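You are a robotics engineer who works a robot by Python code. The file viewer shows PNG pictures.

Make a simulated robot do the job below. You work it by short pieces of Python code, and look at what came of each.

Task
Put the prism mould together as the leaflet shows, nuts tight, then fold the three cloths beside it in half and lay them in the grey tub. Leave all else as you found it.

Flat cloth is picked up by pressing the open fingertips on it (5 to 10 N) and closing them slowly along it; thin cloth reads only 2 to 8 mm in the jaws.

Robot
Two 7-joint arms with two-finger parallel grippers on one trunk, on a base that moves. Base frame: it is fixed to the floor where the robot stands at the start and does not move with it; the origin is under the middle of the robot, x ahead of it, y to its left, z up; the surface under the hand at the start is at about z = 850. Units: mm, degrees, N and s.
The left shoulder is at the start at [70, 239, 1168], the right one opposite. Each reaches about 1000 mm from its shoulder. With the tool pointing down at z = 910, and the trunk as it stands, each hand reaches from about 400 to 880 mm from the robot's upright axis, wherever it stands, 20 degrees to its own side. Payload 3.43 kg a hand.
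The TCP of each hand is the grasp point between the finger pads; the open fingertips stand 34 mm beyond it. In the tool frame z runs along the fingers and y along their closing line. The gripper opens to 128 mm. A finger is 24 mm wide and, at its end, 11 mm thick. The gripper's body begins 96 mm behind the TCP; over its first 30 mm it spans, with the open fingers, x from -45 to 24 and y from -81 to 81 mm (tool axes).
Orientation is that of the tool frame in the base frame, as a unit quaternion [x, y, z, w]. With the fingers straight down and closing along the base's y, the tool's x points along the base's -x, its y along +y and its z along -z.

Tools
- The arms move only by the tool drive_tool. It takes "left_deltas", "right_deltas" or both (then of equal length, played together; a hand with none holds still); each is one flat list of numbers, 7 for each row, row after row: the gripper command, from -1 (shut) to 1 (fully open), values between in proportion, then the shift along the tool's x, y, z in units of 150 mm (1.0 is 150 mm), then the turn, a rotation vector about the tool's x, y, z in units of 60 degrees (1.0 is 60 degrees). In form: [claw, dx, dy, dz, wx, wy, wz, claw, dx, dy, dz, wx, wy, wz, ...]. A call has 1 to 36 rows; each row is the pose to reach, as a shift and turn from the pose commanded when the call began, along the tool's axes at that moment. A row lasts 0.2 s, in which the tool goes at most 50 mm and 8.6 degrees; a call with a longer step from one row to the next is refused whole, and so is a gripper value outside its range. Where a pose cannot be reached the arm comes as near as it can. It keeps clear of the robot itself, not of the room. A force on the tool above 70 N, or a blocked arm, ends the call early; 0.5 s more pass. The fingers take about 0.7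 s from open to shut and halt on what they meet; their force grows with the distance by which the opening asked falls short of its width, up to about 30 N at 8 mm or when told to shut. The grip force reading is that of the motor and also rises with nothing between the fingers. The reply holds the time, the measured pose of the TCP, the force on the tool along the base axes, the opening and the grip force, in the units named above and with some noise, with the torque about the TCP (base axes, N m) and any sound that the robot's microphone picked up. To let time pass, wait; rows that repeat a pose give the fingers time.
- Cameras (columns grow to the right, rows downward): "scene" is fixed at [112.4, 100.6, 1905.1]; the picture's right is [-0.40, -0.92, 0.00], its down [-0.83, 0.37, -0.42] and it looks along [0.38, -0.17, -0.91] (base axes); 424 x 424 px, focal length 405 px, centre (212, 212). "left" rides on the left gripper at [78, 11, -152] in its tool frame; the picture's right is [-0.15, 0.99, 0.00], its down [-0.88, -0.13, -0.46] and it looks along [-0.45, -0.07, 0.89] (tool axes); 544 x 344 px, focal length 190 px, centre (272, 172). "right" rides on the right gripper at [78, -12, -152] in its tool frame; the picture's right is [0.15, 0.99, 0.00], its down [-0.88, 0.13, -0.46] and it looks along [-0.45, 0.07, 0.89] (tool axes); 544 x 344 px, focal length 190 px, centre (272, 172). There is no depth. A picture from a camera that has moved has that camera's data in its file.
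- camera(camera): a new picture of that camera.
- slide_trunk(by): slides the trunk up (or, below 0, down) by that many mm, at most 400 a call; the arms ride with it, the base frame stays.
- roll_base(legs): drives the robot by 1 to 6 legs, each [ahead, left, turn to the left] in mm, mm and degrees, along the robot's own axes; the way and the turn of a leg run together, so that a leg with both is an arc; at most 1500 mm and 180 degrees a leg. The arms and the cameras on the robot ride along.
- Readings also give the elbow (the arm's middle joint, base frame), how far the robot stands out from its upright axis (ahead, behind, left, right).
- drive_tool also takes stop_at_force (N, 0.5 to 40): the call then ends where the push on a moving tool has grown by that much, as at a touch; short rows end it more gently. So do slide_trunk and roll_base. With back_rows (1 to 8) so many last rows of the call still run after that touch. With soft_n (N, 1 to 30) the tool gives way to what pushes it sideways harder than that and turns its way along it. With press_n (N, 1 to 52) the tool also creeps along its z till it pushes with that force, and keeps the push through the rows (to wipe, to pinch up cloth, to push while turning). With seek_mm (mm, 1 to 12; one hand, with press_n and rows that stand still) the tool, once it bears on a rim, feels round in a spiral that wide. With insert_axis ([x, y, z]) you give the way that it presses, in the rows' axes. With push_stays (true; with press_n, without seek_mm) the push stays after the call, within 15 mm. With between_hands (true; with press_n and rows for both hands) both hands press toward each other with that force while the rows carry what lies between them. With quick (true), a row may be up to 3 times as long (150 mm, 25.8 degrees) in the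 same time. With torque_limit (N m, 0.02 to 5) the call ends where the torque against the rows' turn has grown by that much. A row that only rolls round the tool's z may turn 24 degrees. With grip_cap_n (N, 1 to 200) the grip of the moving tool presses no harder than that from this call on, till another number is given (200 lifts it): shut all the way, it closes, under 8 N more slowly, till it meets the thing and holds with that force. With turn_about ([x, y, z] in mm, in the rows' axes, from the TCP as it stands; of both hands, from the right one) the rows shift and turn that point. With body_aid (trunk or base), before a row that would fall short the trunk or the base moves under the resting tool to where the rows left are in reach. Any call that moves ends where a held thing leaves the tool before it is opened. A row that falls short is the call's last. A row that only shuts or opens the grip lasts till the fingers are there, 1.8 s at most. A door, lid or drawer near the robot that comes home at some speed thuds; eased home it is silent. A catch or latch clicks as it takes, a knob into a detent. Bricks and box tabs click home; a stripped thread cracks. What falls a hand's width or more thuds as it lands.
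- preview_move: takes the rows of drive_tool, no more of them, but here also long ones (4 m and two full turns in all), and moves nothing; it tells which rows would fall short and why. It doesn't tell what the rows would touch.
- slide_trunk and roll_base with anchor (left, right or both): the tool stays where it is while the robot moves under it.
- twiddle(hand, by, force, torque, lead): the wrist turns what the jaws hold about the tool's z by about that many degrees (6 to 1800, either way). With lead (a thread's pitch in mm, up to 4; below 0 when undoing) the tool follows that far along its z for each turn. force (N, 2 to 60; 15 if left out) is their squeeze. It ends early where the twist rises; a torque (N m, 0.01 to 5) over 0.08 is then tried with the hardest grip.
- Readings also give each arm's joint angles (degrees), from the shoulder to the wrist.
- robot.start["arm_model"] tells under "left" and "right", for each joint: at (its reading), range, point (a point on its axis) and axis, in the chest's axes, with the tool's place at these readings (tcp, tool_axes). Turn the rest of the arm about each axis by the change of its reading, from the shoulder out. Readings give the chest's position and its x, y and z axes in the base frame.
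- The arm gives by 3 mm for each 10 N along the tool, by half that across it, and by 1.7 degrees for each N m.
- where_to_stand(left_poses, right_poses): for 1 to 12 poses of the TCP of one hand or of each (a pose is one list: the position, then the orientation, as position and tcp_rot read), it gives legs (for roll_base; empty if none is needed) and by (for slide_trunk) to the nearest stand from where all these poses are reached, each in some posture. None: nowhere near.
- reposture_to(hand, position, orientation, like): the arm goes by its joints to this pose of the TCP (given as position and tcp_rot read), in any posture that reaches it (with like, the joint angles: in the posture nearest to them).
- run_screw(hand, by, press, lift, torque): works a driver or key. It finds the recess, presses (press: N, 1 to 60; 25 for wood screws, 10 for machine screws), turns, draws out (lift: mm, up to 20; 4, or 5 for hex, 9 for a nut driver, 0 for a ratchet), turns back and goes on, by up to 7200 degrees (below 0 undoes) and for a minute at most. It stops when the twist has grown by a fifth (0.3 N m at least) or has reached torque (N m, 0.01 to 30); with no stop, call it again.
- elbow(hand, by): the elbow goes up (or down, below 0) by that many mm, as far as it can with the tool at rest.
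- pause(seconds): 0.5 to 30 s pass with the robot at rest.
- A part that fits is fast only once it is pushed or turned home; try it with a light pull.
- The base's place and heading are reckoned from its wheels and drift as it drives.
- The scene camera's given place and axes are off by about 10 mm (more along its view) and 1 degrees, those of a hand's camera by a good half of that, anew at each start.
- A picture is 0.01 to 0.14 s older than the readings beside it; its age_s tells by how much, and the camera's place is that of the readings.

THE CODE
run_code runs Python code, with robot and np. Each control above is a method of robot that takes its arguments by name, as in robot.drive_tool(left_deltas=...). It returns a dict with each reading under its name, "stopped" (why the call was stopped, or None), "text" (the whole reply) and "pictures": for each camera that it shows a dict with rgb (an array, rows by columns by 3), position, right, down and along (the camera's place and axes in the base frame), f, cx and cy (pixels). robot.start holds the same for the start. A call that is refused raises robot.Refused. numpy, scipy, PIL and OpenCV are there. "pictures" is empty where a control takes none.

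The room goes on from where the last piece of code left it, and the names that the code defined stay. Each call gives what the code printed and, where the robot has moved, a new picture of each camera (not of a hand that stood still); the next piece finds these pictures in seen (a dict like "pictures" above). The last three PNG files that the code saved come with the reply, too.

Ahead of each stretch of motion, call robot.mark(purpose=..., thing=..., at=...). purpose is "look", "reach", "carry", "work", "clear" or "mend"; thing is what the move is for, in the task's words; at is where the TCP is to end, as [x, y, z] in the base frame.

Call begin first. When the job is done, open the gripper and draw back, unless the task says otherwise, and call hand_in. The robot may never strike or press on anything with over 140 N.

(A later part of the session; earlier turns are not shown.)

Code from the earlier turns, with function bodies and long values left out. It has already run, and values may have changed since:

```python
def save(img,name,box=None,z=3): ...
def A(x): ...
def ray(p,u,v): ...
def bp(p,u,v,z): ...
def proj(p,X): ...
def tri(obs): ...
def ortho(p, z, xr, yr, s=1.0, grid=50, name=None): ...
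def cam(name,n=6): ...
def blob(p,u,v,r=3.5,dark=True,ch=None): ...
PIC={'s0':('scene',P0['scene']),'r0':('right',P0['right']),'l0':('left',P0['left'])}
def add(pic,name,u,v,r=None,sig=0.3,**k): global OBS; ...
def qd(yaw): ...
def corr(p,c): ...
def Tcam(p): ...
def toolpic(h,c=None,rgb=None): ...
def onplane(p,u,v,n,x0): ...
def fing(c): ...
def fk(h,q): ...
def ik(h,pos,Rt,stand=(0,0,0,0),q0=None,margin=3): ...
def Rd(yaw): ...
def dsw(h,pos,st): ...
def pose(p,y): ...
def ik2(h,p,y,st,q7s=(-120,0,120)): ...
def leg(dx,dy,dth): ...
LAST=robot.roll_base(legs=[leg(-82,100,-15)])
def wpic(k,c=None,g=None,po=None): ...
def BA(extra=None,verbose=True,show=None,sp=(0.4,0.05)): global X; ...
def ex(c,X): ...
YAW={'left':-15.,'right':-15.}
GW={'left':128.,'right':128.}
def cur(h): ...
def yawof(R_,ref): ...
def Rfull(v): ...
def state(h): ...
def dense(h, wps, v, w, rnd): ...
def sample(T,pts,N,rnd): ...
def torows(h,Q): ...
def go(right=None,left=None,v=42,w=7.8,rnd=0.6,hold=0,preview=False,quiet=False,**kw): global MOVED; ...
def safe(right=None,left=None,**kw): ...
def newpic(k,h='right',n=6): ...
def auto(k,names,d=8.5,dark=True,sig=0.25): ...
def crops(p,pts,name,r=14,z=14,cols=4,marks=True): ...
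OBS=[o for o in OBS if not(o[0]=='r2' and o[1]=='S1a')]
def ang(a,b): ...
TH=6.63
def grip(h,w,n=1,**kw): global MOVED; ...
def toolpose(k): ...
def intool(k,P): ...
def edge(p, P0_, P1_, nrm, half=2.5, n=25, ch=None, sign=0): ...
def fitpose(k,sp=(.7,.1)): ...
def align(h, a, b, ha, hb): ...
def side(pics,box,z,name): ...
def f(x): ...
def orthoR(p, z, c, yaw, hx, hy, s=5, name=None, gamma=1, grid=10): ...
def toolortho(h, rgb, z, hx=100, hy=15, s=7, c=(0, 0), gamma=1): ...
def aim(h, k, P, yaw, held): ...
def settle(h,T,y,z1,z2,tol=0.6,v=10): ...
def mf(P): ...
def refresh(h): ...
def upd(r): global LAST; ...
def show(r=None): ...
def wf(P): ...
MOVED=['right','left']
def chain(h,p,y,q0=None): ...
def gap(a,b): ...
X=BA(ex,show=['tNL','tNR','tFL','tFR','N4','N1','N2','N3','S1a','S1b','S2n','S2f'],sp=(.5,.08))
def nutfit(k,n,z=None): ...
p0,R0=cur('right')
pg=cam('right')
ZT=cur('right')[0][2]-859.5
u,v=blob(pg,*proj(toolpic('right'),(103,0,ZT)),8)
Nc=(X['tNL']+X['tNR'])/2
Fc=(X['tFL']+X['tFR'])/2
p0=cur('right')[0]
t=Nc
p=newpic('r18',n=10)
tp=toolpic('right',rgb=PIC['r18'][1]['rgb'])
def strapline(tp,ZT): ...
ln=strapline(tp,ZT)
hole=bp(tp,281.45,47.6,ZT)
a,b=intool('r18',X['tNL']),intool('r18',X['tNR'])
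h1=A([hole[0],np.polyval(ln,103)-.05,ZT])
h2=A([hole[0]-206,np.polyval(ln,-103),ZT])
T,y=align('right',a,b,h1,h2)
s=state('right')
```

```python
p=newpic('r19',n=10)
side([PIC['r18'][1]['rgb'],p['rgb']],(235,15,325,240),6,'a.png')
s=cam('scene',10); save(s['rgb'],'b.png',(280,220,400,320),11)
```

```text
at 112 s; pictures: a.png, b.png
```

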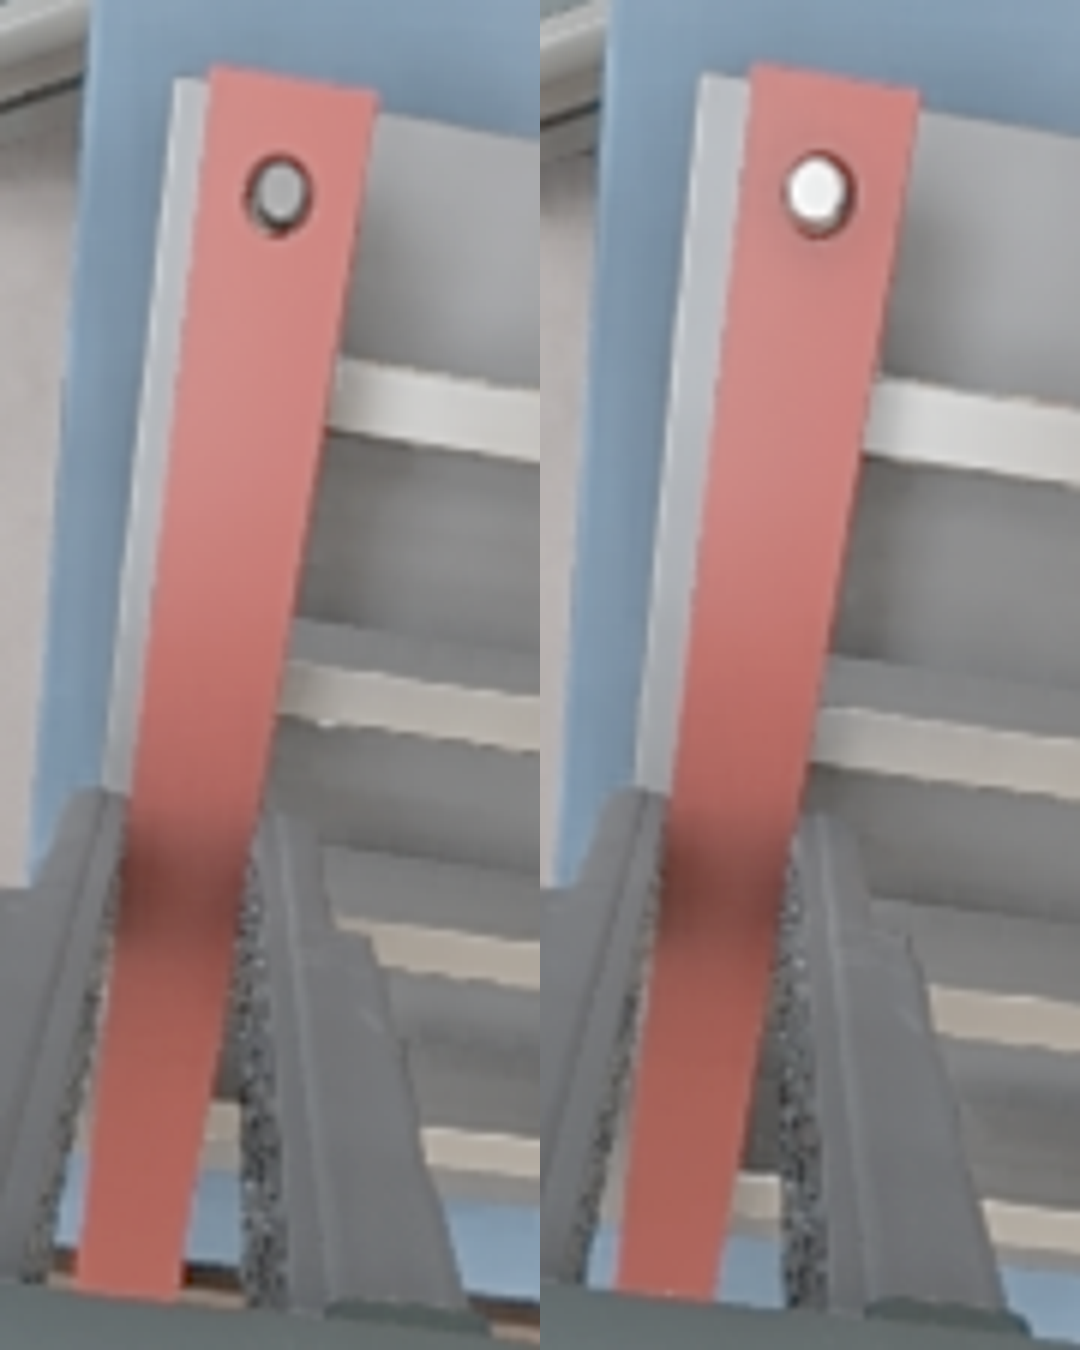

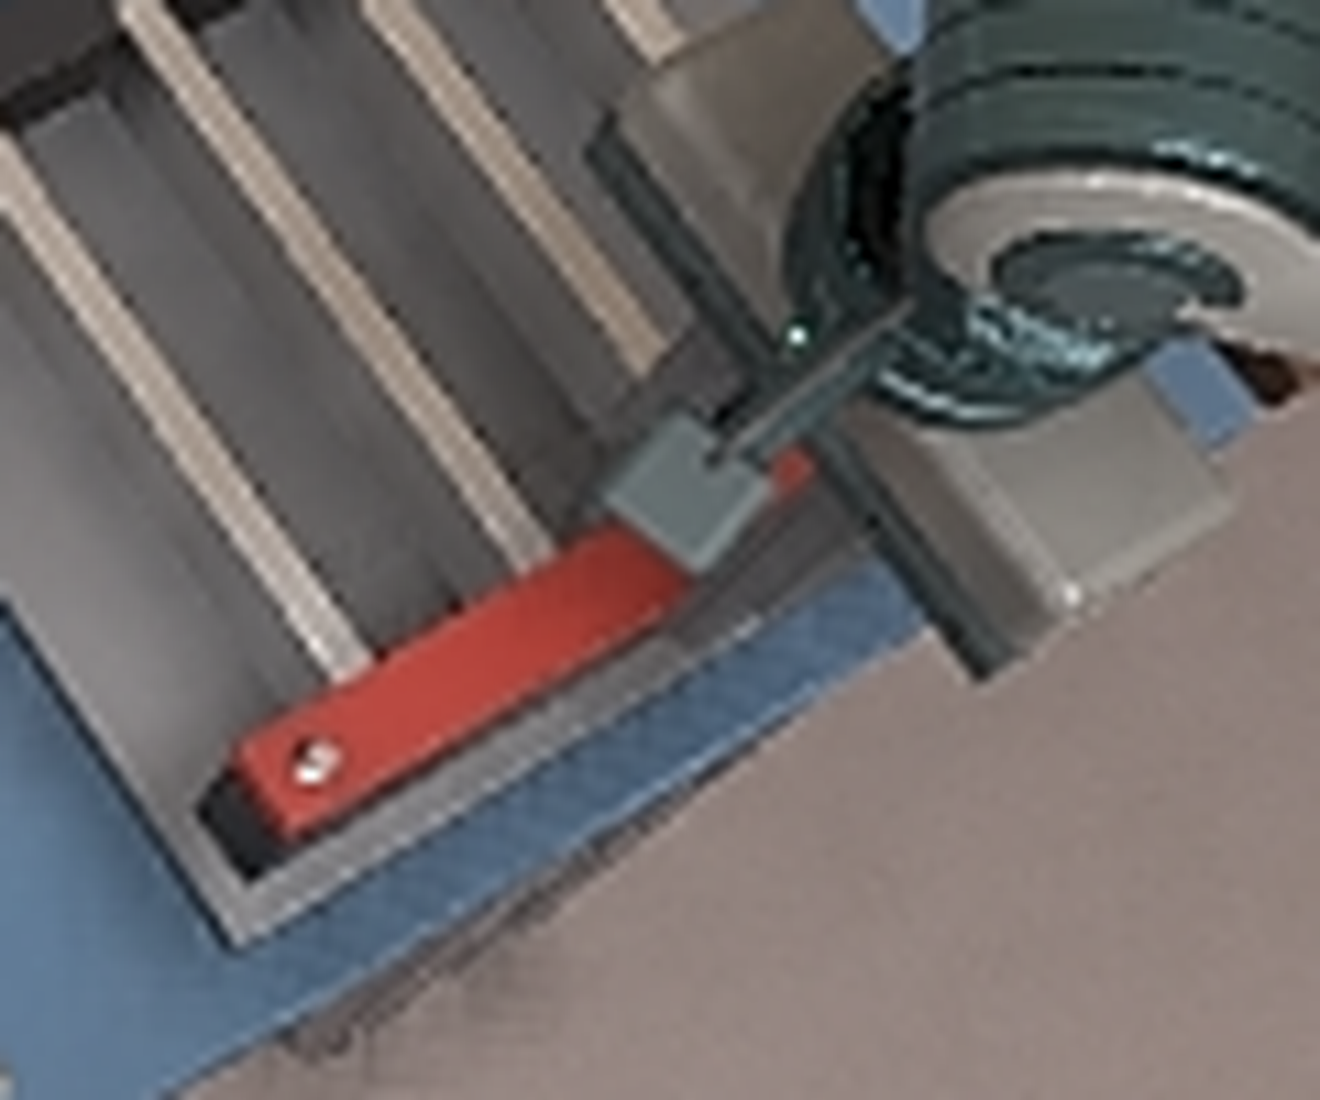

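```python
s=state('right')
go(right=[((s[0]-0.2,s[1]-0.2,937.5),-83.7,None,1.5)],rnd=0,stop_at_force=10);
```

```text
right pos [249.69, -325.84, 941.01] yaw -83.78 tilt -0.64 -0.23 F [-0.8, 0.4, 7.2] T [-0.35, -0.01, 0.08] w 21.4 30.3 q [96.4, 67.4, -94.8, 134.8, -88.3, 89.3, -43.8]
{'stopped': None, 'clock': 113.8, 'chest position': [-78.3, 99.8, 1163.5]}
at 114 s; pictures: scene, right
```

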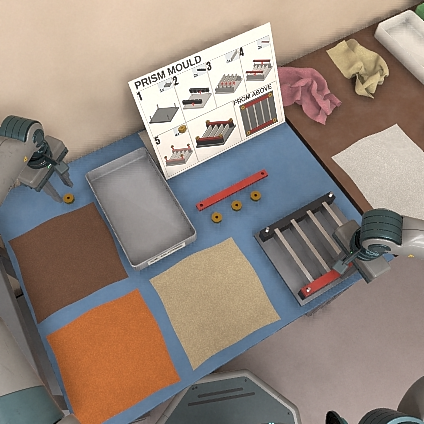

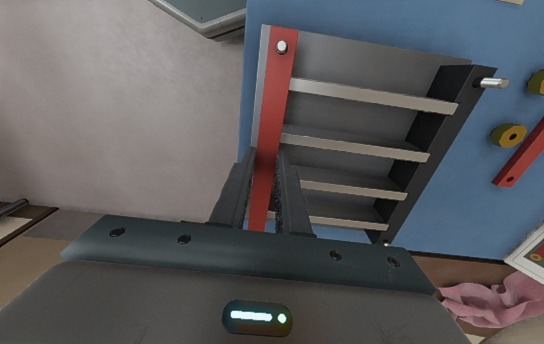

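```python
p0=cur('right')[0]; S1c=(X['S1a']+X['S1b'])/2
robot.mark(purpose='clear',thing='first red strap',at=[p0[0],p0[1],980])
r=robot.drive_tool(right_deltas=[34/64-1,0,0,-2/150,0,0,0]*3); upd(r); GW['right']=34; show()
robot.mark(purpose='reach',thing='second red strap',at=[S1c[0],S1c[1],885])
safe(right=[((p0[0],p0[1],978),TH-90,None,22),((S1c[0]-50,S1c[1]-20,978),-83.43,36),((S1c[0],S1c[1],945),None,None,25),((S1c[0],S1c[1],915),None,None,18)]);
p=newpic('r20'); auto('r20',['S1b','S1a']); auto('r20',['N1','N2','N3'],7.5); fitpose('r20'); print(intool('r20',X['S1b']),intool('r20',X['S1a']))
s=cam('scene',10); save(s['rgb'],'b.png',(280,220,400,320),11)
```

```text
right pos [249.39, -325.44, 939.61] yaw -83.77 tilt -0.27 -0.26 F [0.3, -0.5, 0.5] T [0.09, 0.05, -0.01] w 34.4 0.1 q [96.3, 67.6, -94.8, 134.9, -88.3, 89.0, -43.9]
{'stopped': None, 'clock': 114.6, 'chest position': [-77.9, 99.3, 1163.3]}
right pos [589.62, -186.35, 915.93] yaw -83.27 tilt -0.04 0.20 F [-0.4, 0.3, 0.0] T [-0.04, -0.06, -0.01] w 34.4 0.0 q [91.8, 19.4, -94.6, 71.5, -87.3, 86.6, -59.5]
{'stopped': None, 'clock': 118.8, 'chest position': [-76.2, 100.1, 1162.7]}
S1b [-0.4   0.27]; S1a [-0.08  0.  ]; 
N1 [-0.23  0.22]; N2 [-0.14  0.18]; N3 [0.07 2.15]; 
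pose corr [ 0.15 -0.16 -0.08  0.01 -0.    0.06] res [ 0.5 -0.1  0.1  0.5 -0.   0.3 -0.   0.2 -0.6 -7.8]
[103.28484285   0.30831166  56.4391488 ] [-1.02809116e+02 -9.67586176e-02  5.64079152e+01]
at 119 s; pictures: scene, right, b.png
```

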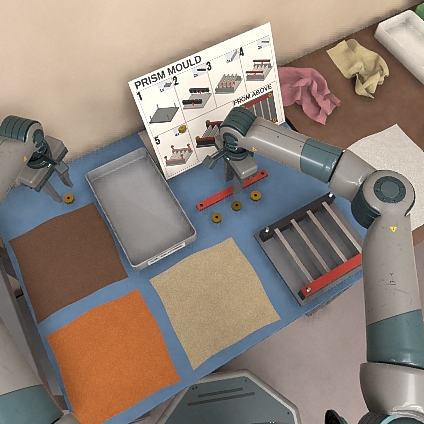

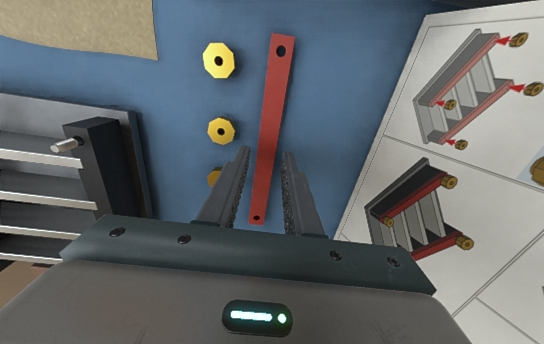

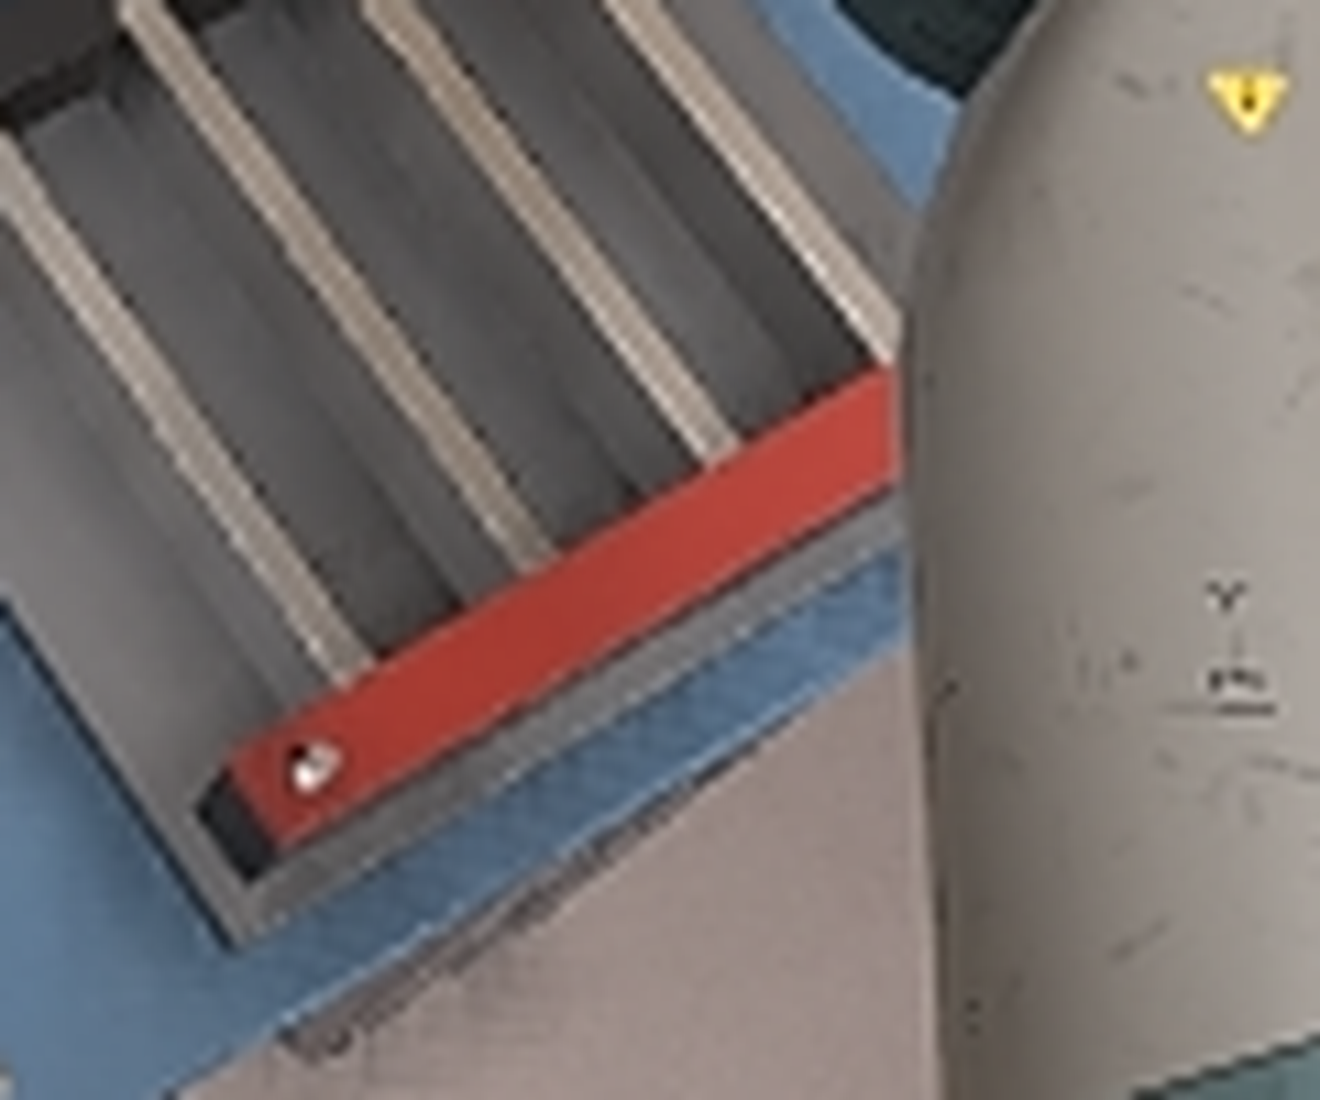

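```python
OBS=[o for o in OBS if not(o[0]=='r20' and o[1]=='N3')]
p0,R0=cur('right'); T=p0+R0@A([0.2,0.1,0])
go(right=[((T[0],T[1],892),-83.4,None,8),((T[0],T[1],885.5),None,None,4)],rnd=0,stop_at_force=5)
grip('right',0); pg=cam('right'); ZT=cur('right')[0][2]-859.5
u,v=blob(pg,*proj(toolpic('right'),(103,0,ZT)),8); hole=bp(toolpic('right'),u,v,ZT); print(u,v,hole)
robot.mark(purpose='carry',thing='second red strap onto the far studs',at=[Fc[0],Fc[1],940])
p0=cur('right')[0]; t=Fc
safe(right=[((p0[0],p0[1],925),None,None,22),((p0[0]-45,p0[1]-35,985),TH-90),((t[0]+12,t[1]+8,985),None,None,35),((t[0],t[1],980),None,None,15),((t[0],t[1],969),None,None,10)]);
p=newpic('r21',n=10); auto('r21',['N1','N2','N3'],7.5)
crops(p,{**{n:X[n] for n in ['tFL','tNL','tNR']},'hole':(u,v)},'a.png')
tp=toolpic('right',rgb=p['rgb']); ln=strapline(tp,ZT); print(ln)
```

```text
right pos [590.2, -185.44, 884.85] yaw -83.73 tilt -0.20 -0.09 F [-0.2, 0.0, 0.1] T [0.0, -0.03, 0.01] w 34.4 0.0 q [89.5, 19.2, -95.5, 71.4, -89.1, 84.3, -58.9]
{'stopped': None, 'clock': 120.8, 'chest position': [-76.2, 100.2, 1162.7]}
right pos [590.1, -185.72, 884.97] yaw -83.73 tilt -0.23 -0.02 F [0.2, 0.1, 0.3] T [-0.04, -0.06, 0.01] w 21.4 30.0 q [89.5, 19.1, -95.5, 71.3, -89.1, 84.4, -58.9]
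{'stopped': None, 'clock': 121.5, 'chest position': [-76.2, 100.1, 1162.7]}
281.122821164255 47.72965867668177 [102.68804195  -0.82150084  25.47      ]
right pos [429.94, -306.69, 967.82] yaw -83.25 tilt 0.28 -0.10 F [0.3, -0.1, -0.9] T [0.02, 0.09, 0.02] w 21.4 30.1 q [97.1, 46.9, -93.3, 104.4, -85.0, 90.2, -54.1]
{'stopped': None, 'clock': 124.7, 'chest position': [-76.9, 99.3, 1162.9]}
Traceback (most recent call last):
  File "code62", line 10, in <module>
    p=newpic('r21',n=10); auto('r21',['N1','N2','N3'],7.5)
                          ~~~~^^^^^^^^^^^^^^^^^^^^^^^^^^^^
  File "code16", line 8, in auto
    u,v=blob(p,uv[0],uv[1],r,dark); add(k,n,u,v,sig=sig); print(n,np.round(A([u,v])-uv,2),end='; ')
        ~~~~^^^^^^^^^^^^^^^^^^^^^^
  File "code4", line 14, in blob
    mn=w[d<r].min()
ValueError: zero-size array to reduction operation minimum which has no identity
at 125 s; pictures: scene, right
```

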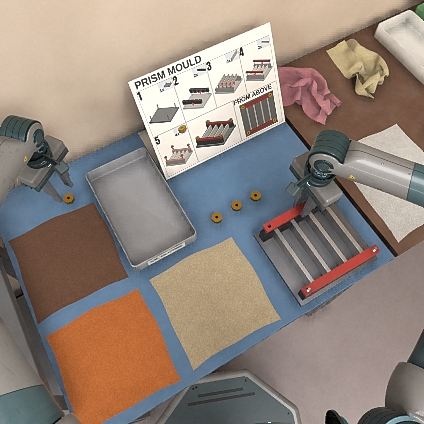

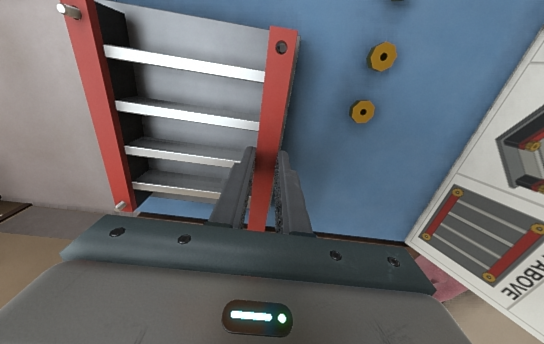

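```python
auto('r21',['N2','N3'],7.5)
crops(p,{**{n:X[n] for n in ['tFL','tNL','tNR']},'hole':(u,v)},'a.png')
tp=toolpic('right',rgb=p['rgb']); ln=strapline(tp,ZT); print(ln)
```

```text
N2 [0.   0.21]; N3 [0.01 0.1 ]; 
[[-0.68 -0.53 -0.48 -0.45 -0.38 -0.07 -0.32 -0.3  -0.35 -0.23 -0.18 -0.1
  -0.02  0.13  0.03  0.4   0.3   0.12  0.28  0.3   0.22]
 [-0.6  -0.52 -0.42 -0.42 -0.4  -0.32 -0.2  -0.18 -0.28 -0.22 -0.18 -0.1
   0.02 -0.02 -0.02  0.37  0.5   0.35  0.27  0.38  0.88]]
[-0.00722222  0.24611111]
at 125 s; pictures: a.png
```

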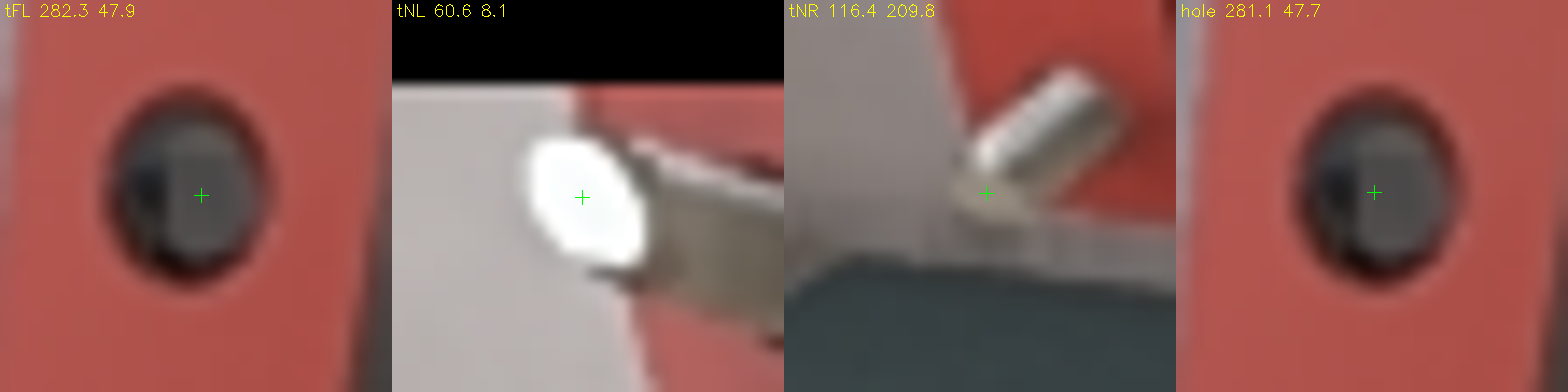

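```python
add('r21','tNL',60.9,8.4,sig=.25);add('r21','tFL',282.7,48.05,sig=.4);add('r21','tNR',116.6,210.1,sig=.5); fitpose('r21')
hole=bp(tp,281.3,47.5,ZT); a,b=intool('r21',X['tFL']),intool('r21',X['tFR']); print(hole,a,b)
h1=A([hole[0],-0.58,ZT]); h2=A([hole[0]-206,0.7,ZT])
T,y=align('right',a,b,h1,h2)
go(right=[((T[0],T[1],964.7),y,None,1.5)],rnd=0)
s=state('right'); print(s[:2]-T[:2],s[3]-y)
if np.linalg.norm(s[:2]-T[:2])<0.9:
    go(right=[((T[0],T[1],963.2),y,None,1.5),((T[0],T[1],957),None,None,2.5),((T[0],T[1],945),None,None,4),((T[0],T[1],938),None,None,2.5)],rnd=0,stop_at_force=10);
```

```text
pose corr [-0.21 -0.06 -0.08  0.02  0.01  0.01] res [ 0.1 -0.1  0.2  0.1  0.  -0.  -0.5  0.3 -0.  -0.4]
[102.86243786  -0.70658134  25.47      ] [104.21006825   0.77542485  40.9723886 ] [-101.88710541    0.34463152   39.99390184]
shift [ 1.3   0.5  15.01] turn -0.48 -> [ 430.3 -305.3  967.8] -83.73
right pos [430.89, -305.09, 965.03] yaw -83.71 tilt -0.10 0.18 F [-0.2, 0.3, -1.5] T [-0.05, -0.03, 0.0] w 21.4 30.0 q [96.9, 46.4, -93.5, 104.2, -85.3, 90.4, -53.4]
{'stopped': None, 'clock': 125.7, 'chest position': [-76.9, 99.3, 1162.9]}
[0.60495625 0.25060656] 0.021500114500696554
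right pos [430.46, -304.94, 941.05] yaw -83.75 tilt -0.16 -0.24 F [-0.2, -1.6, 3.7] T [0.41, 0.18, 0.11] w 21.4 29.8 q [94.7, 46.7, -94.1, 104.9, -87.7, 88.3, -53.0]
{'stopped': None, 'clock': 127.9, 'chest position': [-77.2, 99.6, 1163.1]}
at 128 s; pictures: scene, right
```

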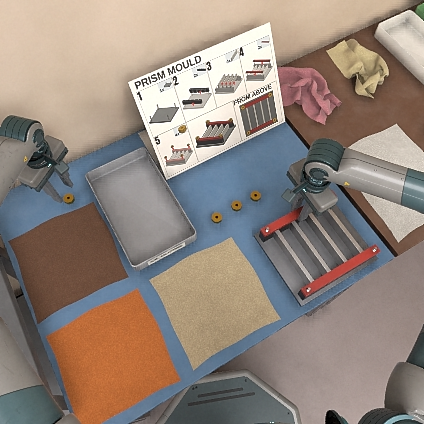

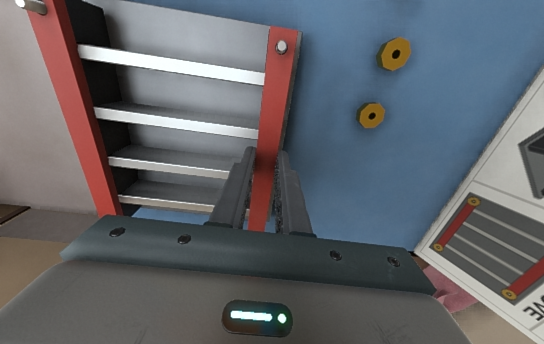

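```python
p0=cur('right')[0]; N=X['N3']
robot.mark(purpose='clear',thing='second red strap',at=[p0[0],p0[1],970])
r=robot.drive_tool(right_deltas=[34/64-1,0,0,-2/150,0,0,0]*3); upd(r); GW['right']=34
robot.mark(purpose='reach',thing='first nut',at=[N[0],N[1],886])
safe(right=[((p0[0],p0[1],968),TH-90,None,18),((N[0]-15,N[1]-10,962),-27.3,42),((N[0],N[1],935),None,None,20),((N[0],N[1],915),None,None,14)]);
p=newpic('r22'); auto('r22',['N3','N2'],7.5); fitpose('r22'); print(intool('r22',X['N3']))
crops(wpic('r22'),{n:X[n] for n in ['tFL','tFR','tNL','tNR']},'a.png')
```

```text
right pos [542.17, -234.73, 915.72] yaw -27.27 tilt 0.05 0.24 F [-0.5, 0.4, 0.2] T [-0.07, -0.11, 0.0] w 40.3 0.2 q [91.0, 29.1, -93.1, 83.2, -88.9, 87.4, -113.5]
{'stopped': None, 'clock': 131.8, 'chest position': [-76.4, 99.8, 1163.8]}
N3 [0.03 0.04]; N2 [0.07 0.04]; 
pose corr [-0.04 -0.04  0.03  0.   -0.   -0.  ] res [ 0.1  0.  -0.1 -0. ]
[-0.5593253  -1.00520673 48.17459281]
at 132 s; pictures: scene, right, a.png
```

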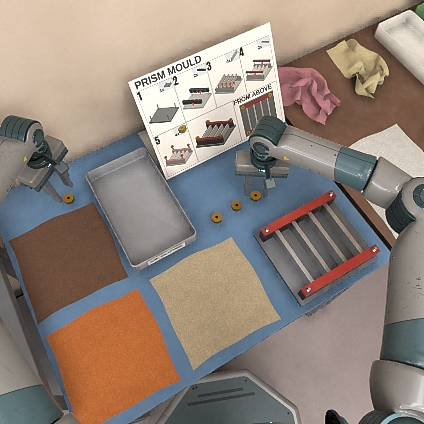

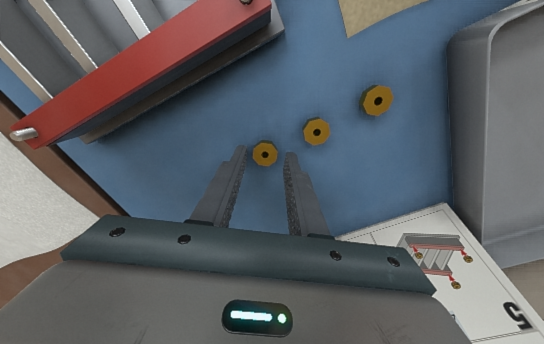

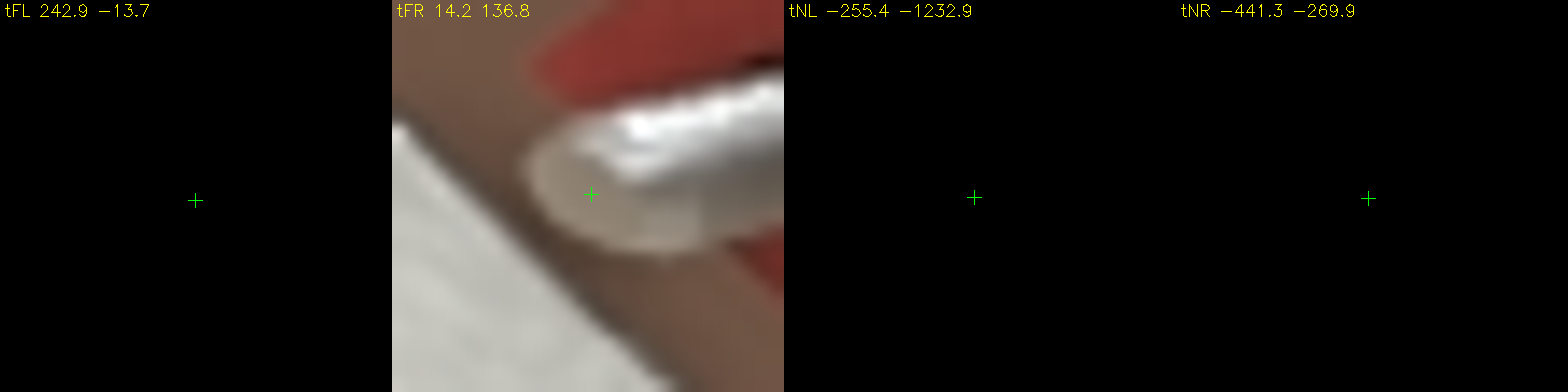

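```python
def nutpick(h,k,n,yaw):
    global pg,ZT,NUT
    T=aim(h,k,X[n],yaw,(0,0,0))
    go(**{h:[((T[0],T[1],893),yaw,None,8),((T[0],T[1],886.5),None,None,4)]},rnd=0,stop_at_force=5)
    grip(h,0); pg=cam(h); ZT=cur(h)[0][2]-867.5
    u,v=blob(pg,*proj(toolpic(h),(0,0,ZT)),6.5); NUT=bp(toolpic(h),u,v,ZT); print('nut in tool',np.round(NUT,2))
nutpick('right','r22','N3',-27.3)
t=X['tFR']; robot.mark(purpose='carry',thing='first nut onto the far right stud',at=[t[0],t[1],964])
p0=cur('right')[0]; y=-10; T=t-Rd(y)@NUT
safe(right=[((p0[0],p0[1],925),None,None,25),((p0[0]-20,p0[1]-40,985),-22),((T[0]+6,T[1]+10,985),y,None,35),((T[0],T[1],980),None,None,15),((T[0],T[1],969),None,None,10)]);
p=newpic('r23',n=10)
crops(p,{**{n:X[n] for n in ['tFL','tFR','tNR']}},'a.png',r=20,z=10)
```

```text
right pos [542.76, -235.32, 886.46] yaw -27.28 tilt -0.16 -0.17 F [0.1, 0.3, -0.2] T [-0.05, 0.04, 0.01] w 40.3 0.1 q [88.7, 29.1, -93.9, 83.2, -91.0, 85.1, -113.3]
{'stopped': None, 'clock': 133.6, 'chest position': [-76.4, 99.9, 1163.8]}
right pos [542.59, -235.68, 886.37] yaw -27.27 tilt -0.15 -0.11 F [0.4, 0.3, -0.4] T [0.03, 0.08, 0.01] w 27.2 30.0 q [88.7, 29.1, -93.9, 83.1, -91.0, 85.2, -113.4]
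{'stopped': None, 'clock': 134.6, 'chest position': [-76.4, 99.9, 1163.8]}
nut in tool [ 0.2  -0.09 18.87]
right pos [441.42, -409.49, 967.6] yaw -10.05 tilt 0.34 -0.25 F [0.0, 0.2, -0.4] T [-0.04, 0.01, 0.03] w 27.2 29.5 q [94.7, 52.5, -90.5, 93.8, -86.9, 92.4, -143.4]
{'stopped': None, 'clock': 137.7, 'chest position': [-77.0, 99.1, 1163.8]}
at 138 s; pictures: scene, right, a.png
```

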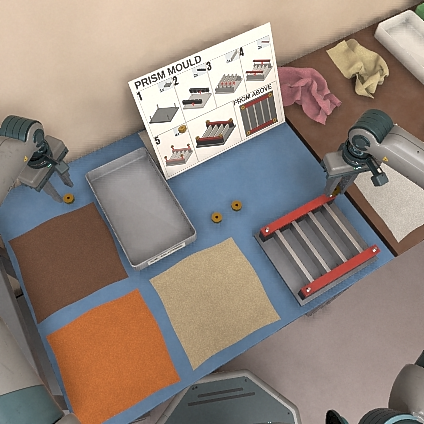

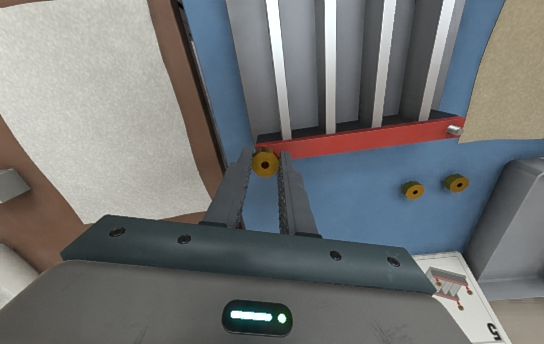

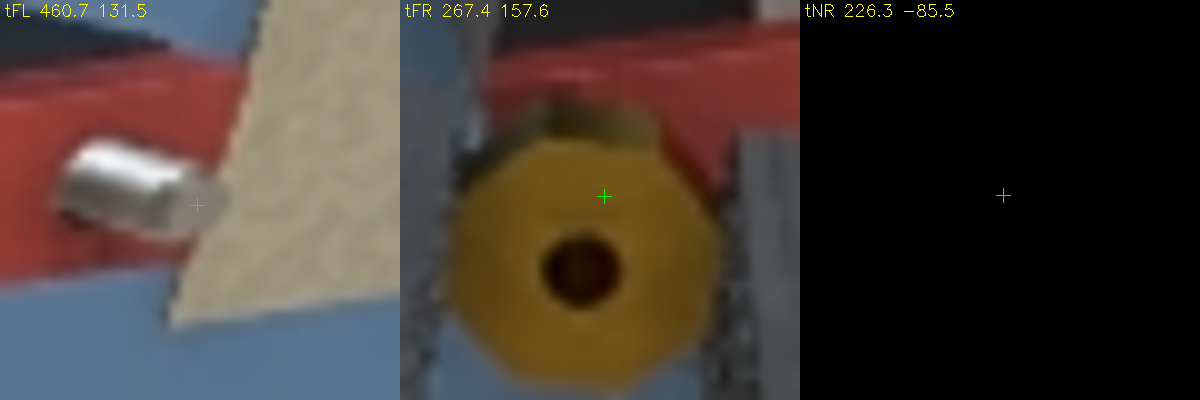

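```python
add('r23','tFL',460.6,131.4,sig=.4); auto('r23',['N1','N2'],7.5); fitpose('r23')
T=aim('right','r23',X['tFR'],y,(NUT[0],0,37)); print(T)
go(right=[((T[0],T[1],965.8),y,None,1.5)],rnd=0)
go(right=[((T[0],T[1],964.8),y,None,1),((T[0],T[1],958),None,None,1.2)],rnd=0,stop_at_force=4);
```

```text
N1 [0.19 0.22]; N2 [0.24 0.16]; 
pose corr [ 0.02 -0.02  0.02  0.03 -0.03 -0.  ] res [ 0.5  0.5 -0.1 -0.3 -0.4 -0.1]
[ 442.41613867 -407.50010453  964.39115501]
right pos [443.1, -406.38, 966.43] yaw -10.04 tilt -0.11 0.02 F [-0.3, -0.1, -0.4] T [0.03, -0.04, 0.0] w 27.2 30.3 q [94.7, 51.9, -90.7, 93.7, -87.1, 92.6, -142.9]
{'stopped': None, 'clock': 138.5, 'chest position': [-76.9, 99.2, 1163.8]}
right pos [442.8, -407.35, 957.64] yaw -10.05 tilt -0.10 0.02 F [0.1, 0.5, -0.6] T [-0.08, 0.02, 0.0] w 27.2 29.9 q [95.6, 52.0, -93.0, 93.8, -86.7, 91.0, -143.0]
{'stopped': None, 'clock': 140.5, 'chest position': [-77.0, 99.1, 1160.9]}
at 140 s; pictures: scene, right
```

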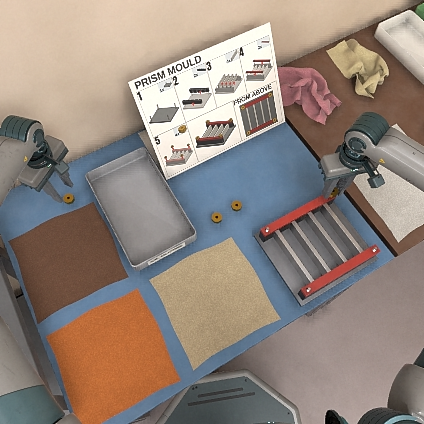

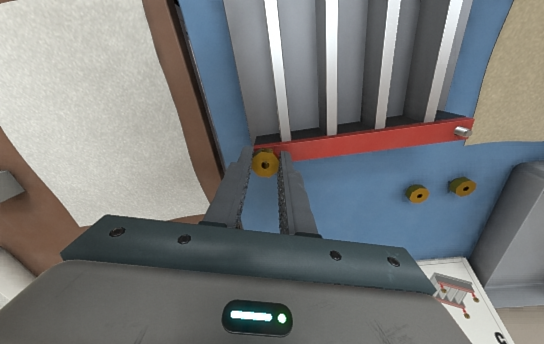

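```python
s=state('right')
go(right=[((T[0]+.2,T[1],950),y,None,1.2)],rnd=0,stop_at_force=4);
```

```text
right pos [442.72, -407.42, 956.0] yaw -10.06 tilt -0.11 -0.10 F [-0.1, -0.3, 0.6] T [0.11, -0.1, -0.01] w 27.2 29.7 q [95.5, 52.1, -93.0, 93.8, -86.9, 90.8, -143.0]
{'stopped': "stopped in row 4 (right hand): the force on the tool changed by as much as was asked; the commanded pose now lies on the row's line, as far along as the tool got", 'clock': 141.8, 'chest position': [-77.1, 99.2, 1160.8]}
at 142 s; pictures: scene
```

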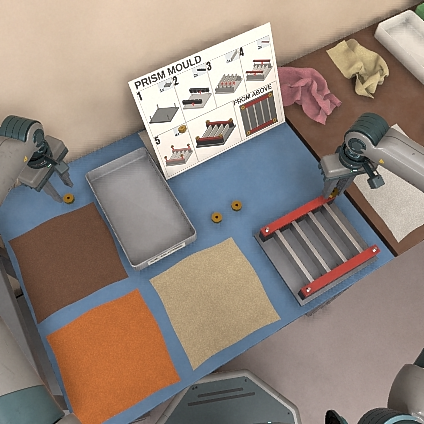

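```python
robot.mark(purpose='work',thing='first nut: screw it down tight',at=[T[0],T[1],951.5])
def roll(h,deg,step=20,g=-1,pre=2,**kw):
    global MOVED
    n=int(np.ceil(abs(deg)/step)); rows=[g,0,0,0,0,0,0]*pre
    for i in range(1,n+1): rows+=[g,0,0,0,0,0,deg*i/n/60]
    y0=state(h)[3]; q0=LAST[h+'_joint angles'][6]
    r=robot.drive_tool(**{h+'_deltas':rows},**kw); upd(r); MOVED=[h]
    dq=LAST[h+'_joint angles'][6]-q0; YAW[h]=yawof(cur(h)[1],y0+(-dq if h=='right' else dq)); show(); return r
r=roll('right',290,press_n=5,torque_limit=0.4)
```

```text
right pos [442.35, -407.06, 955.02] yaw -300.03 tilt 0.05 -0.18 F [2.9, -1.3, 4.6] T [-0.05, 0.16, 0.03] w 27.2 30.3 q [92.2, 52.1, -88.2, 93.7, -88.6, 93.1, 146.9]
{'stopped': None, 'clock': 146.3, 'chest position': [-77.1, 99.3, 1160.9]}
at 146 s; pictures: scene, right
```

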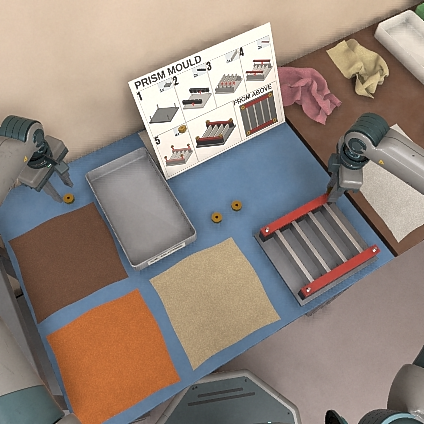

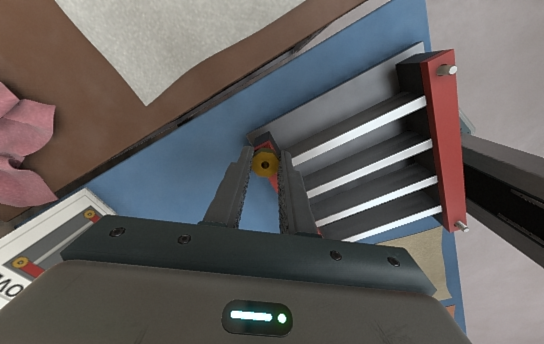

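```python
def tw(h,by=1800,**kw):
    global MOVED
    y0=state(h)[3]; q0=LAST[h+'_joint angles'][6]
    r=robot.twiddle(hand=h,by=by,**kw); upd(r); MOVED=[h]
    dq=LAST[h+'_joint angles'][6]-q0; YAW[h]=yawof(cur(h)[1],y0+(-dq if h=='right' else dq)); GW[h]=LAST[h+'_grip_width']; show(); return r
r=tw('right',1800,force=15,torque=1.0,lead=1.25); print(r['text'])
```

```text
right pos [441.97, -407.47, 950.98] yaw -225.79 tilt 0.23 0.03 F [0.3, -0.1, -0.2] T [0.03, 0.07, -0.01] w 42.1 0.1 q [75.7, 49.3, -63.2, 93.4, -98.7, 106.0, 71.6]
{'stopped': 'it turns too hard, or the strokes slip, at about 0.79 N m', 'clock': 188.2, 'chest position': [-77.1, 99.2, 1160.9], 'fingers rolled': 804.0, 'strokes': 7}
clock: 188.2
left_position: [744.2, 254.8, 936.9]
left_tcp_rot: [-0.359, 0.933, -0.002, 0.001]
left_force: [-0.3, 0.7, 0.7]
left_mean force: [-0.32, 0.91, 0.89]
left_ft_torque: [-0.13, -0.05, -0.01]
left_grip_width: 40.9
left_grip_force: 0.1
left_joint angles: [96.9, 36.1, -102.5, 60.8, -81.1, 85.0, -99.3]
left_elbow: [455.0, 441.0, 1198.0]
right_position: [443.4, -408.1, 950.9]
right_tcp_rot: [0.921, -0.389, -0.002, -0.001]
right_force: [0.3, -0.1, -0.2]
right_mean force: [-0.1, 0.33, -0.21]
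right_ft_torque: [0.03, 0.07, -0.01]
right_grip_width: 42.1
right_grip_force: 0.1
right_joint angles: [75.7, 49.3, -63.2, 93.4, -98.7, 106.0, 71.6]
right_elbow: [132.0, -520.0, 1101.0]
trunk travel left (down, up): [-641.0, 299.0]
robot x, y, heading: [-83.1, 103.8, -14.5]
stands out: [830.0, 300.0, 540.0, 630.0]
chest position: [-77.1, 99.2, 1160.9]
chest axes: [[0.967, -0.2546, -0.0047], [0.2546, 0.9671, 0.0002], [0.0045, -0.0014, 1.0]]
fingers rolled: 804.0
strokes: 7
stopped: it turns too hard, or the strokes slip, at about 0.79 N m
at 188 s; pictures: scene, right
```

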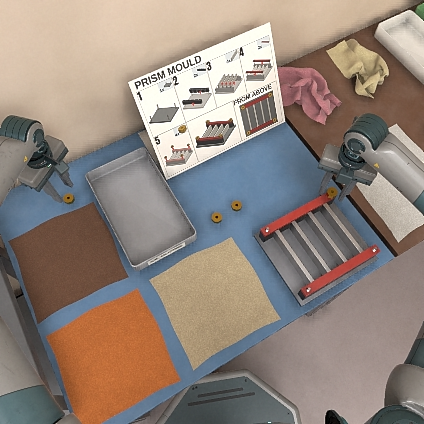

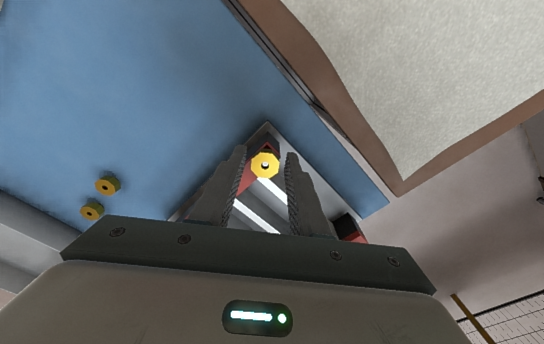

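```python
p0=cur('right')[0]; N=X['N2']; y0=state('right')[3]; print(y0)
robot.mark(purpose='clear',thing='first nut',at=[p0[0],p0[1],985])
robot.mark(purpose='reach',thing='second nut',at=[N[0],N[1],886])
safe(right=[((p0[0],p0[1],982),y0,42,18),((N[0]-12,N[1]-30,975),-93,42),((N[0],N[1],945),None,None,20),((N[0],N[1],915),None,None,16)]);
print(LAST['right_elbow'])
p=newpic('r24'); auto('r24',['N2','N1'],7.5); fitpose('r24'); print(intool('r24',X['N2']))
```

```text
-225.79331629663022
right pos [534.83, -174.37, 914.48] yaw -92.97 tilt -0.18 0.17 F [0.3, 0.6, -0.1] T [-0.1, 0.08, -0.01] w 42.1 0.1 q [82.1, 24.0, -78.9, 86.3, -98.1, 97.3, -40.8]
{'stopped': None, 'clock': 194.4, 'chest position': [-76.3, 100.1, 1165.2]}
[276.0, -391.0, 1116.0]
N2 [-0.26  0.31]; N1 [-0.21  0.77]; 
pose corr [ 0.2  -0.34 -0.42  0.03  0.01  0.  ] res [ 0.2  0.4 -0.1 -0.6]
[ 0.69788574  0.49236769 47.10398335]
at 194 s; pictures: scene, right
```

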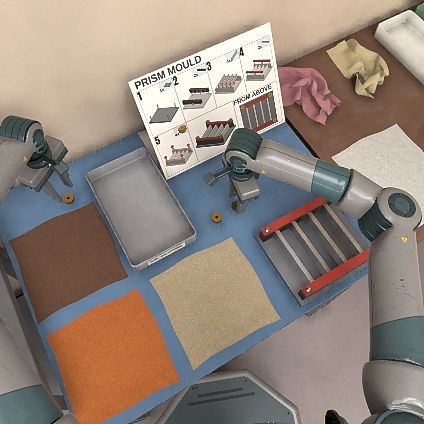

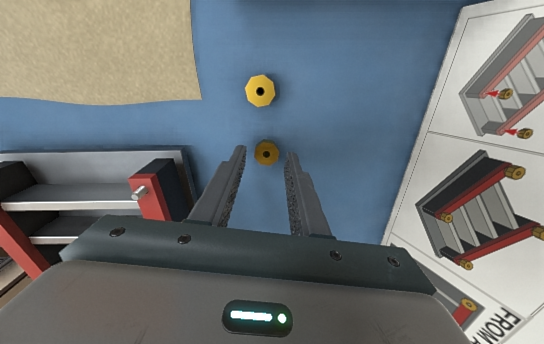

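```python
nutpick('right','r24','N2',-93)
t=X['tNL']; robot.mark(purpose='carry',thing='second nut onto the near left stud',at=[t[0],t[1],956])
p0=cur('right')[0]; y=15; T=t-Rd(y)@NUT
safe(right=[((p0[0],p0[1],925),None,None,25),((p0[0]-40,p0[1]-8,990),-78),((T[0]+14,T[1]+3,990),y,None,35),((T[0],T[1],982),None,None,15),((T[0],T[1],969),None,None,10)]);
p=newpic('r25',n=10)
crops(p,{**{n:X[n] for n in ['tFL','tNL','tNR']}},'a.png',r=20,z=10)
```

```text
right pos [535.19, -173.42, 886.15] yaw -92.96 tilt -0.16 0.19 F [-0.8, 0.9, 0.5] T [-0.17, -0.16, 0.01] w 42.1 0.0 q [80.0, 23.9, -80.0, 85.9, -99.9, 95.2, -41.2]
{'stopped': None, 'clock': 196.1, 'chest position': [-76.3, 100.1, 1165.2]}
right pos [535.15, -173.76, 886.18] yaw -92.92 tilt 0.35 -0.00 F [0.1, 0.5, 0.2] T [-0.08, 0.0, 0.01] w 27.2 30.0 q [79.8, 24.2, -79.7, 86.1, -99.8, 94.9, -41.3]
{'stopped': None, 'clock': 196.8, 'chest position': [-76.3, 100.0, 1165.2]}
nut in tool [-0.19 -0.03 18.68]
right pos [237.71, -222.76, 968.42] yaw 14.87 tilt -0.31 -0.26 F [0.5, 0.7, -0.8] T [-0.1, 0.1, 0.0] w 27.2 30.3 q [84.2, 52.9, -73.9, 142.8, -83.6, 99.9, -119.8]
{'stopped': None, 'clock': 201.9, 'chest position': [-77.5, 99.5, 1165.3]}
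at 202 s; pictures: scene, right, a.png
```

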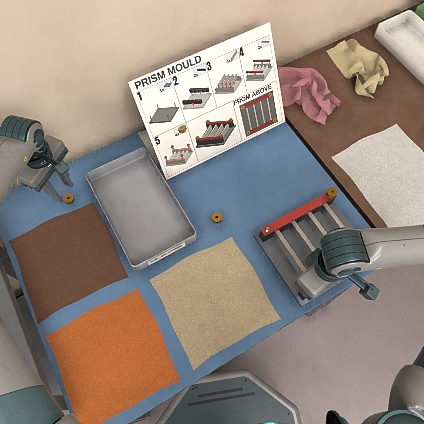

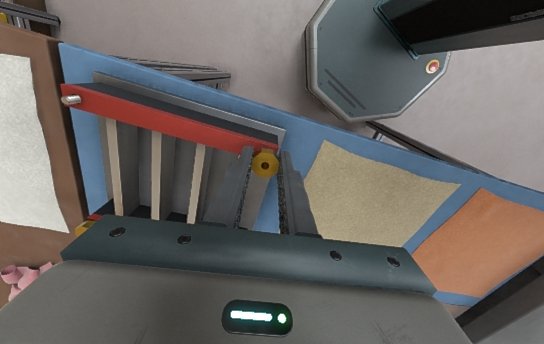

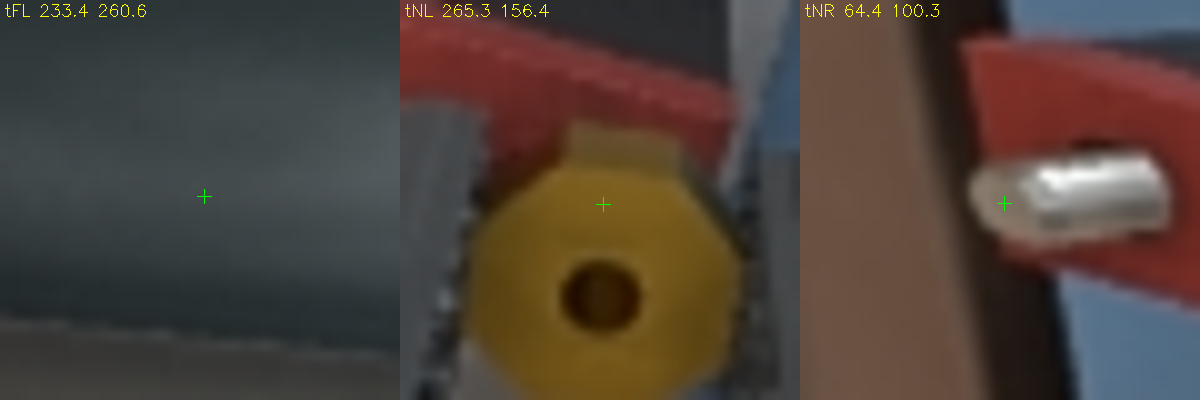

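```python
def nutset(h,T,y):
    go(**{h:[((T[0],T[1],965.5),y,None,1.5)]},rnd=0,quiet=True)
    s=state(h); print('err',np.round(s[:2]-T[:2],2))
    go(**{h:[((T[0],T[1],964),y,None,1.5),((T[0],T[1],958),None,None,2.5),((T[0],T[1],951),None,None,1.5)]},rnd=0,stop_at_force=4)
    return cur(h)[0][2]
T=aim('right','r25',X['tNL'],y,(NUT[0],0,37)); print(T)
z=nutset('right',T,y)
if z<957.5:
    robot.mark(purpose='work',thing='second nut: screw it down tight',at=[T[0],T[1],951.5])
    roll('right',270,press_n=5,torque_limit=0.4)
```

```text
[ 237.39963228 -223.85101098  964.42703196]
err [0.63 0.3 ]
right pos [237.51, -224.02, 955.82] yaw 14.87 tilt 0.23 -0.26 F [0.5, -0.2, -0.6] T [0.03, 0.13, 0.01] w 27.2 29.8 q [82.3, 53.6, -74.4, 142.9, -85.7, 99.0, -120.6]
{'stopped': "stopped in row 7 (right hand): the force on the tool changed by as much as was asked; the commanded pose now lies on the row's line, as far along as the tool got", 'clock': 204.7, 'chest position': [-77.4, 99.5, 1165.3]}
right pos [237.39, -223.87, 955.01] yaw -255.18 tilt -0.31 -0.30 F [3.0, 0.0, 2.0] T [-0.29, 0.25, 0.03] w 27.2 30.0 q [80.8, 52.9, -72.8, 142.8, -86.1, 100.6, 149.8]
{'stopped': None, 'clock': 209.0, 'chest position': [-77.3, 99.5, 1165.3]}
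at 209 s; pictures: scene, right
```

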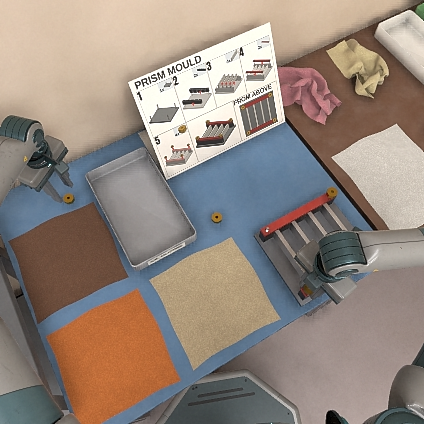

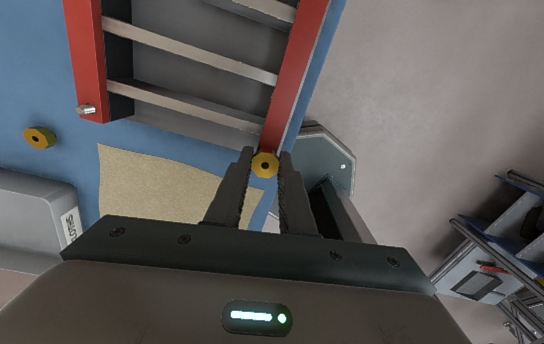

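```python
print(LAST['right_elbow'])
r=tw('right',1800,force=15,torque=1.0,lead=1.25); print(LAST['right_elbow'])
```

```text
[114.0, -532.0, 1130.0]
right pos [237.09, -223.56, 953.25] yaw -223.42 tilt 0.22 -0.06 F [-0.6, 0.4, 0.5] T [-0.06, -0.09, 0.01] w 43.0 0.0 q [66.8, 48.8, -55.4, 142.6, -86.3, 111.9, 118.5]
{'stopped': 'it turns too hard, or the strokes slip, at about 0.44 N m', 'clock': 251.4, 'chest position': [-77.5, 99.6, 1164.4], 'fingers rolled': 860.0, 'strokes': 7}
[123.0, -516.0, 1063.0]
at 251 s; pictures: scene, right
```

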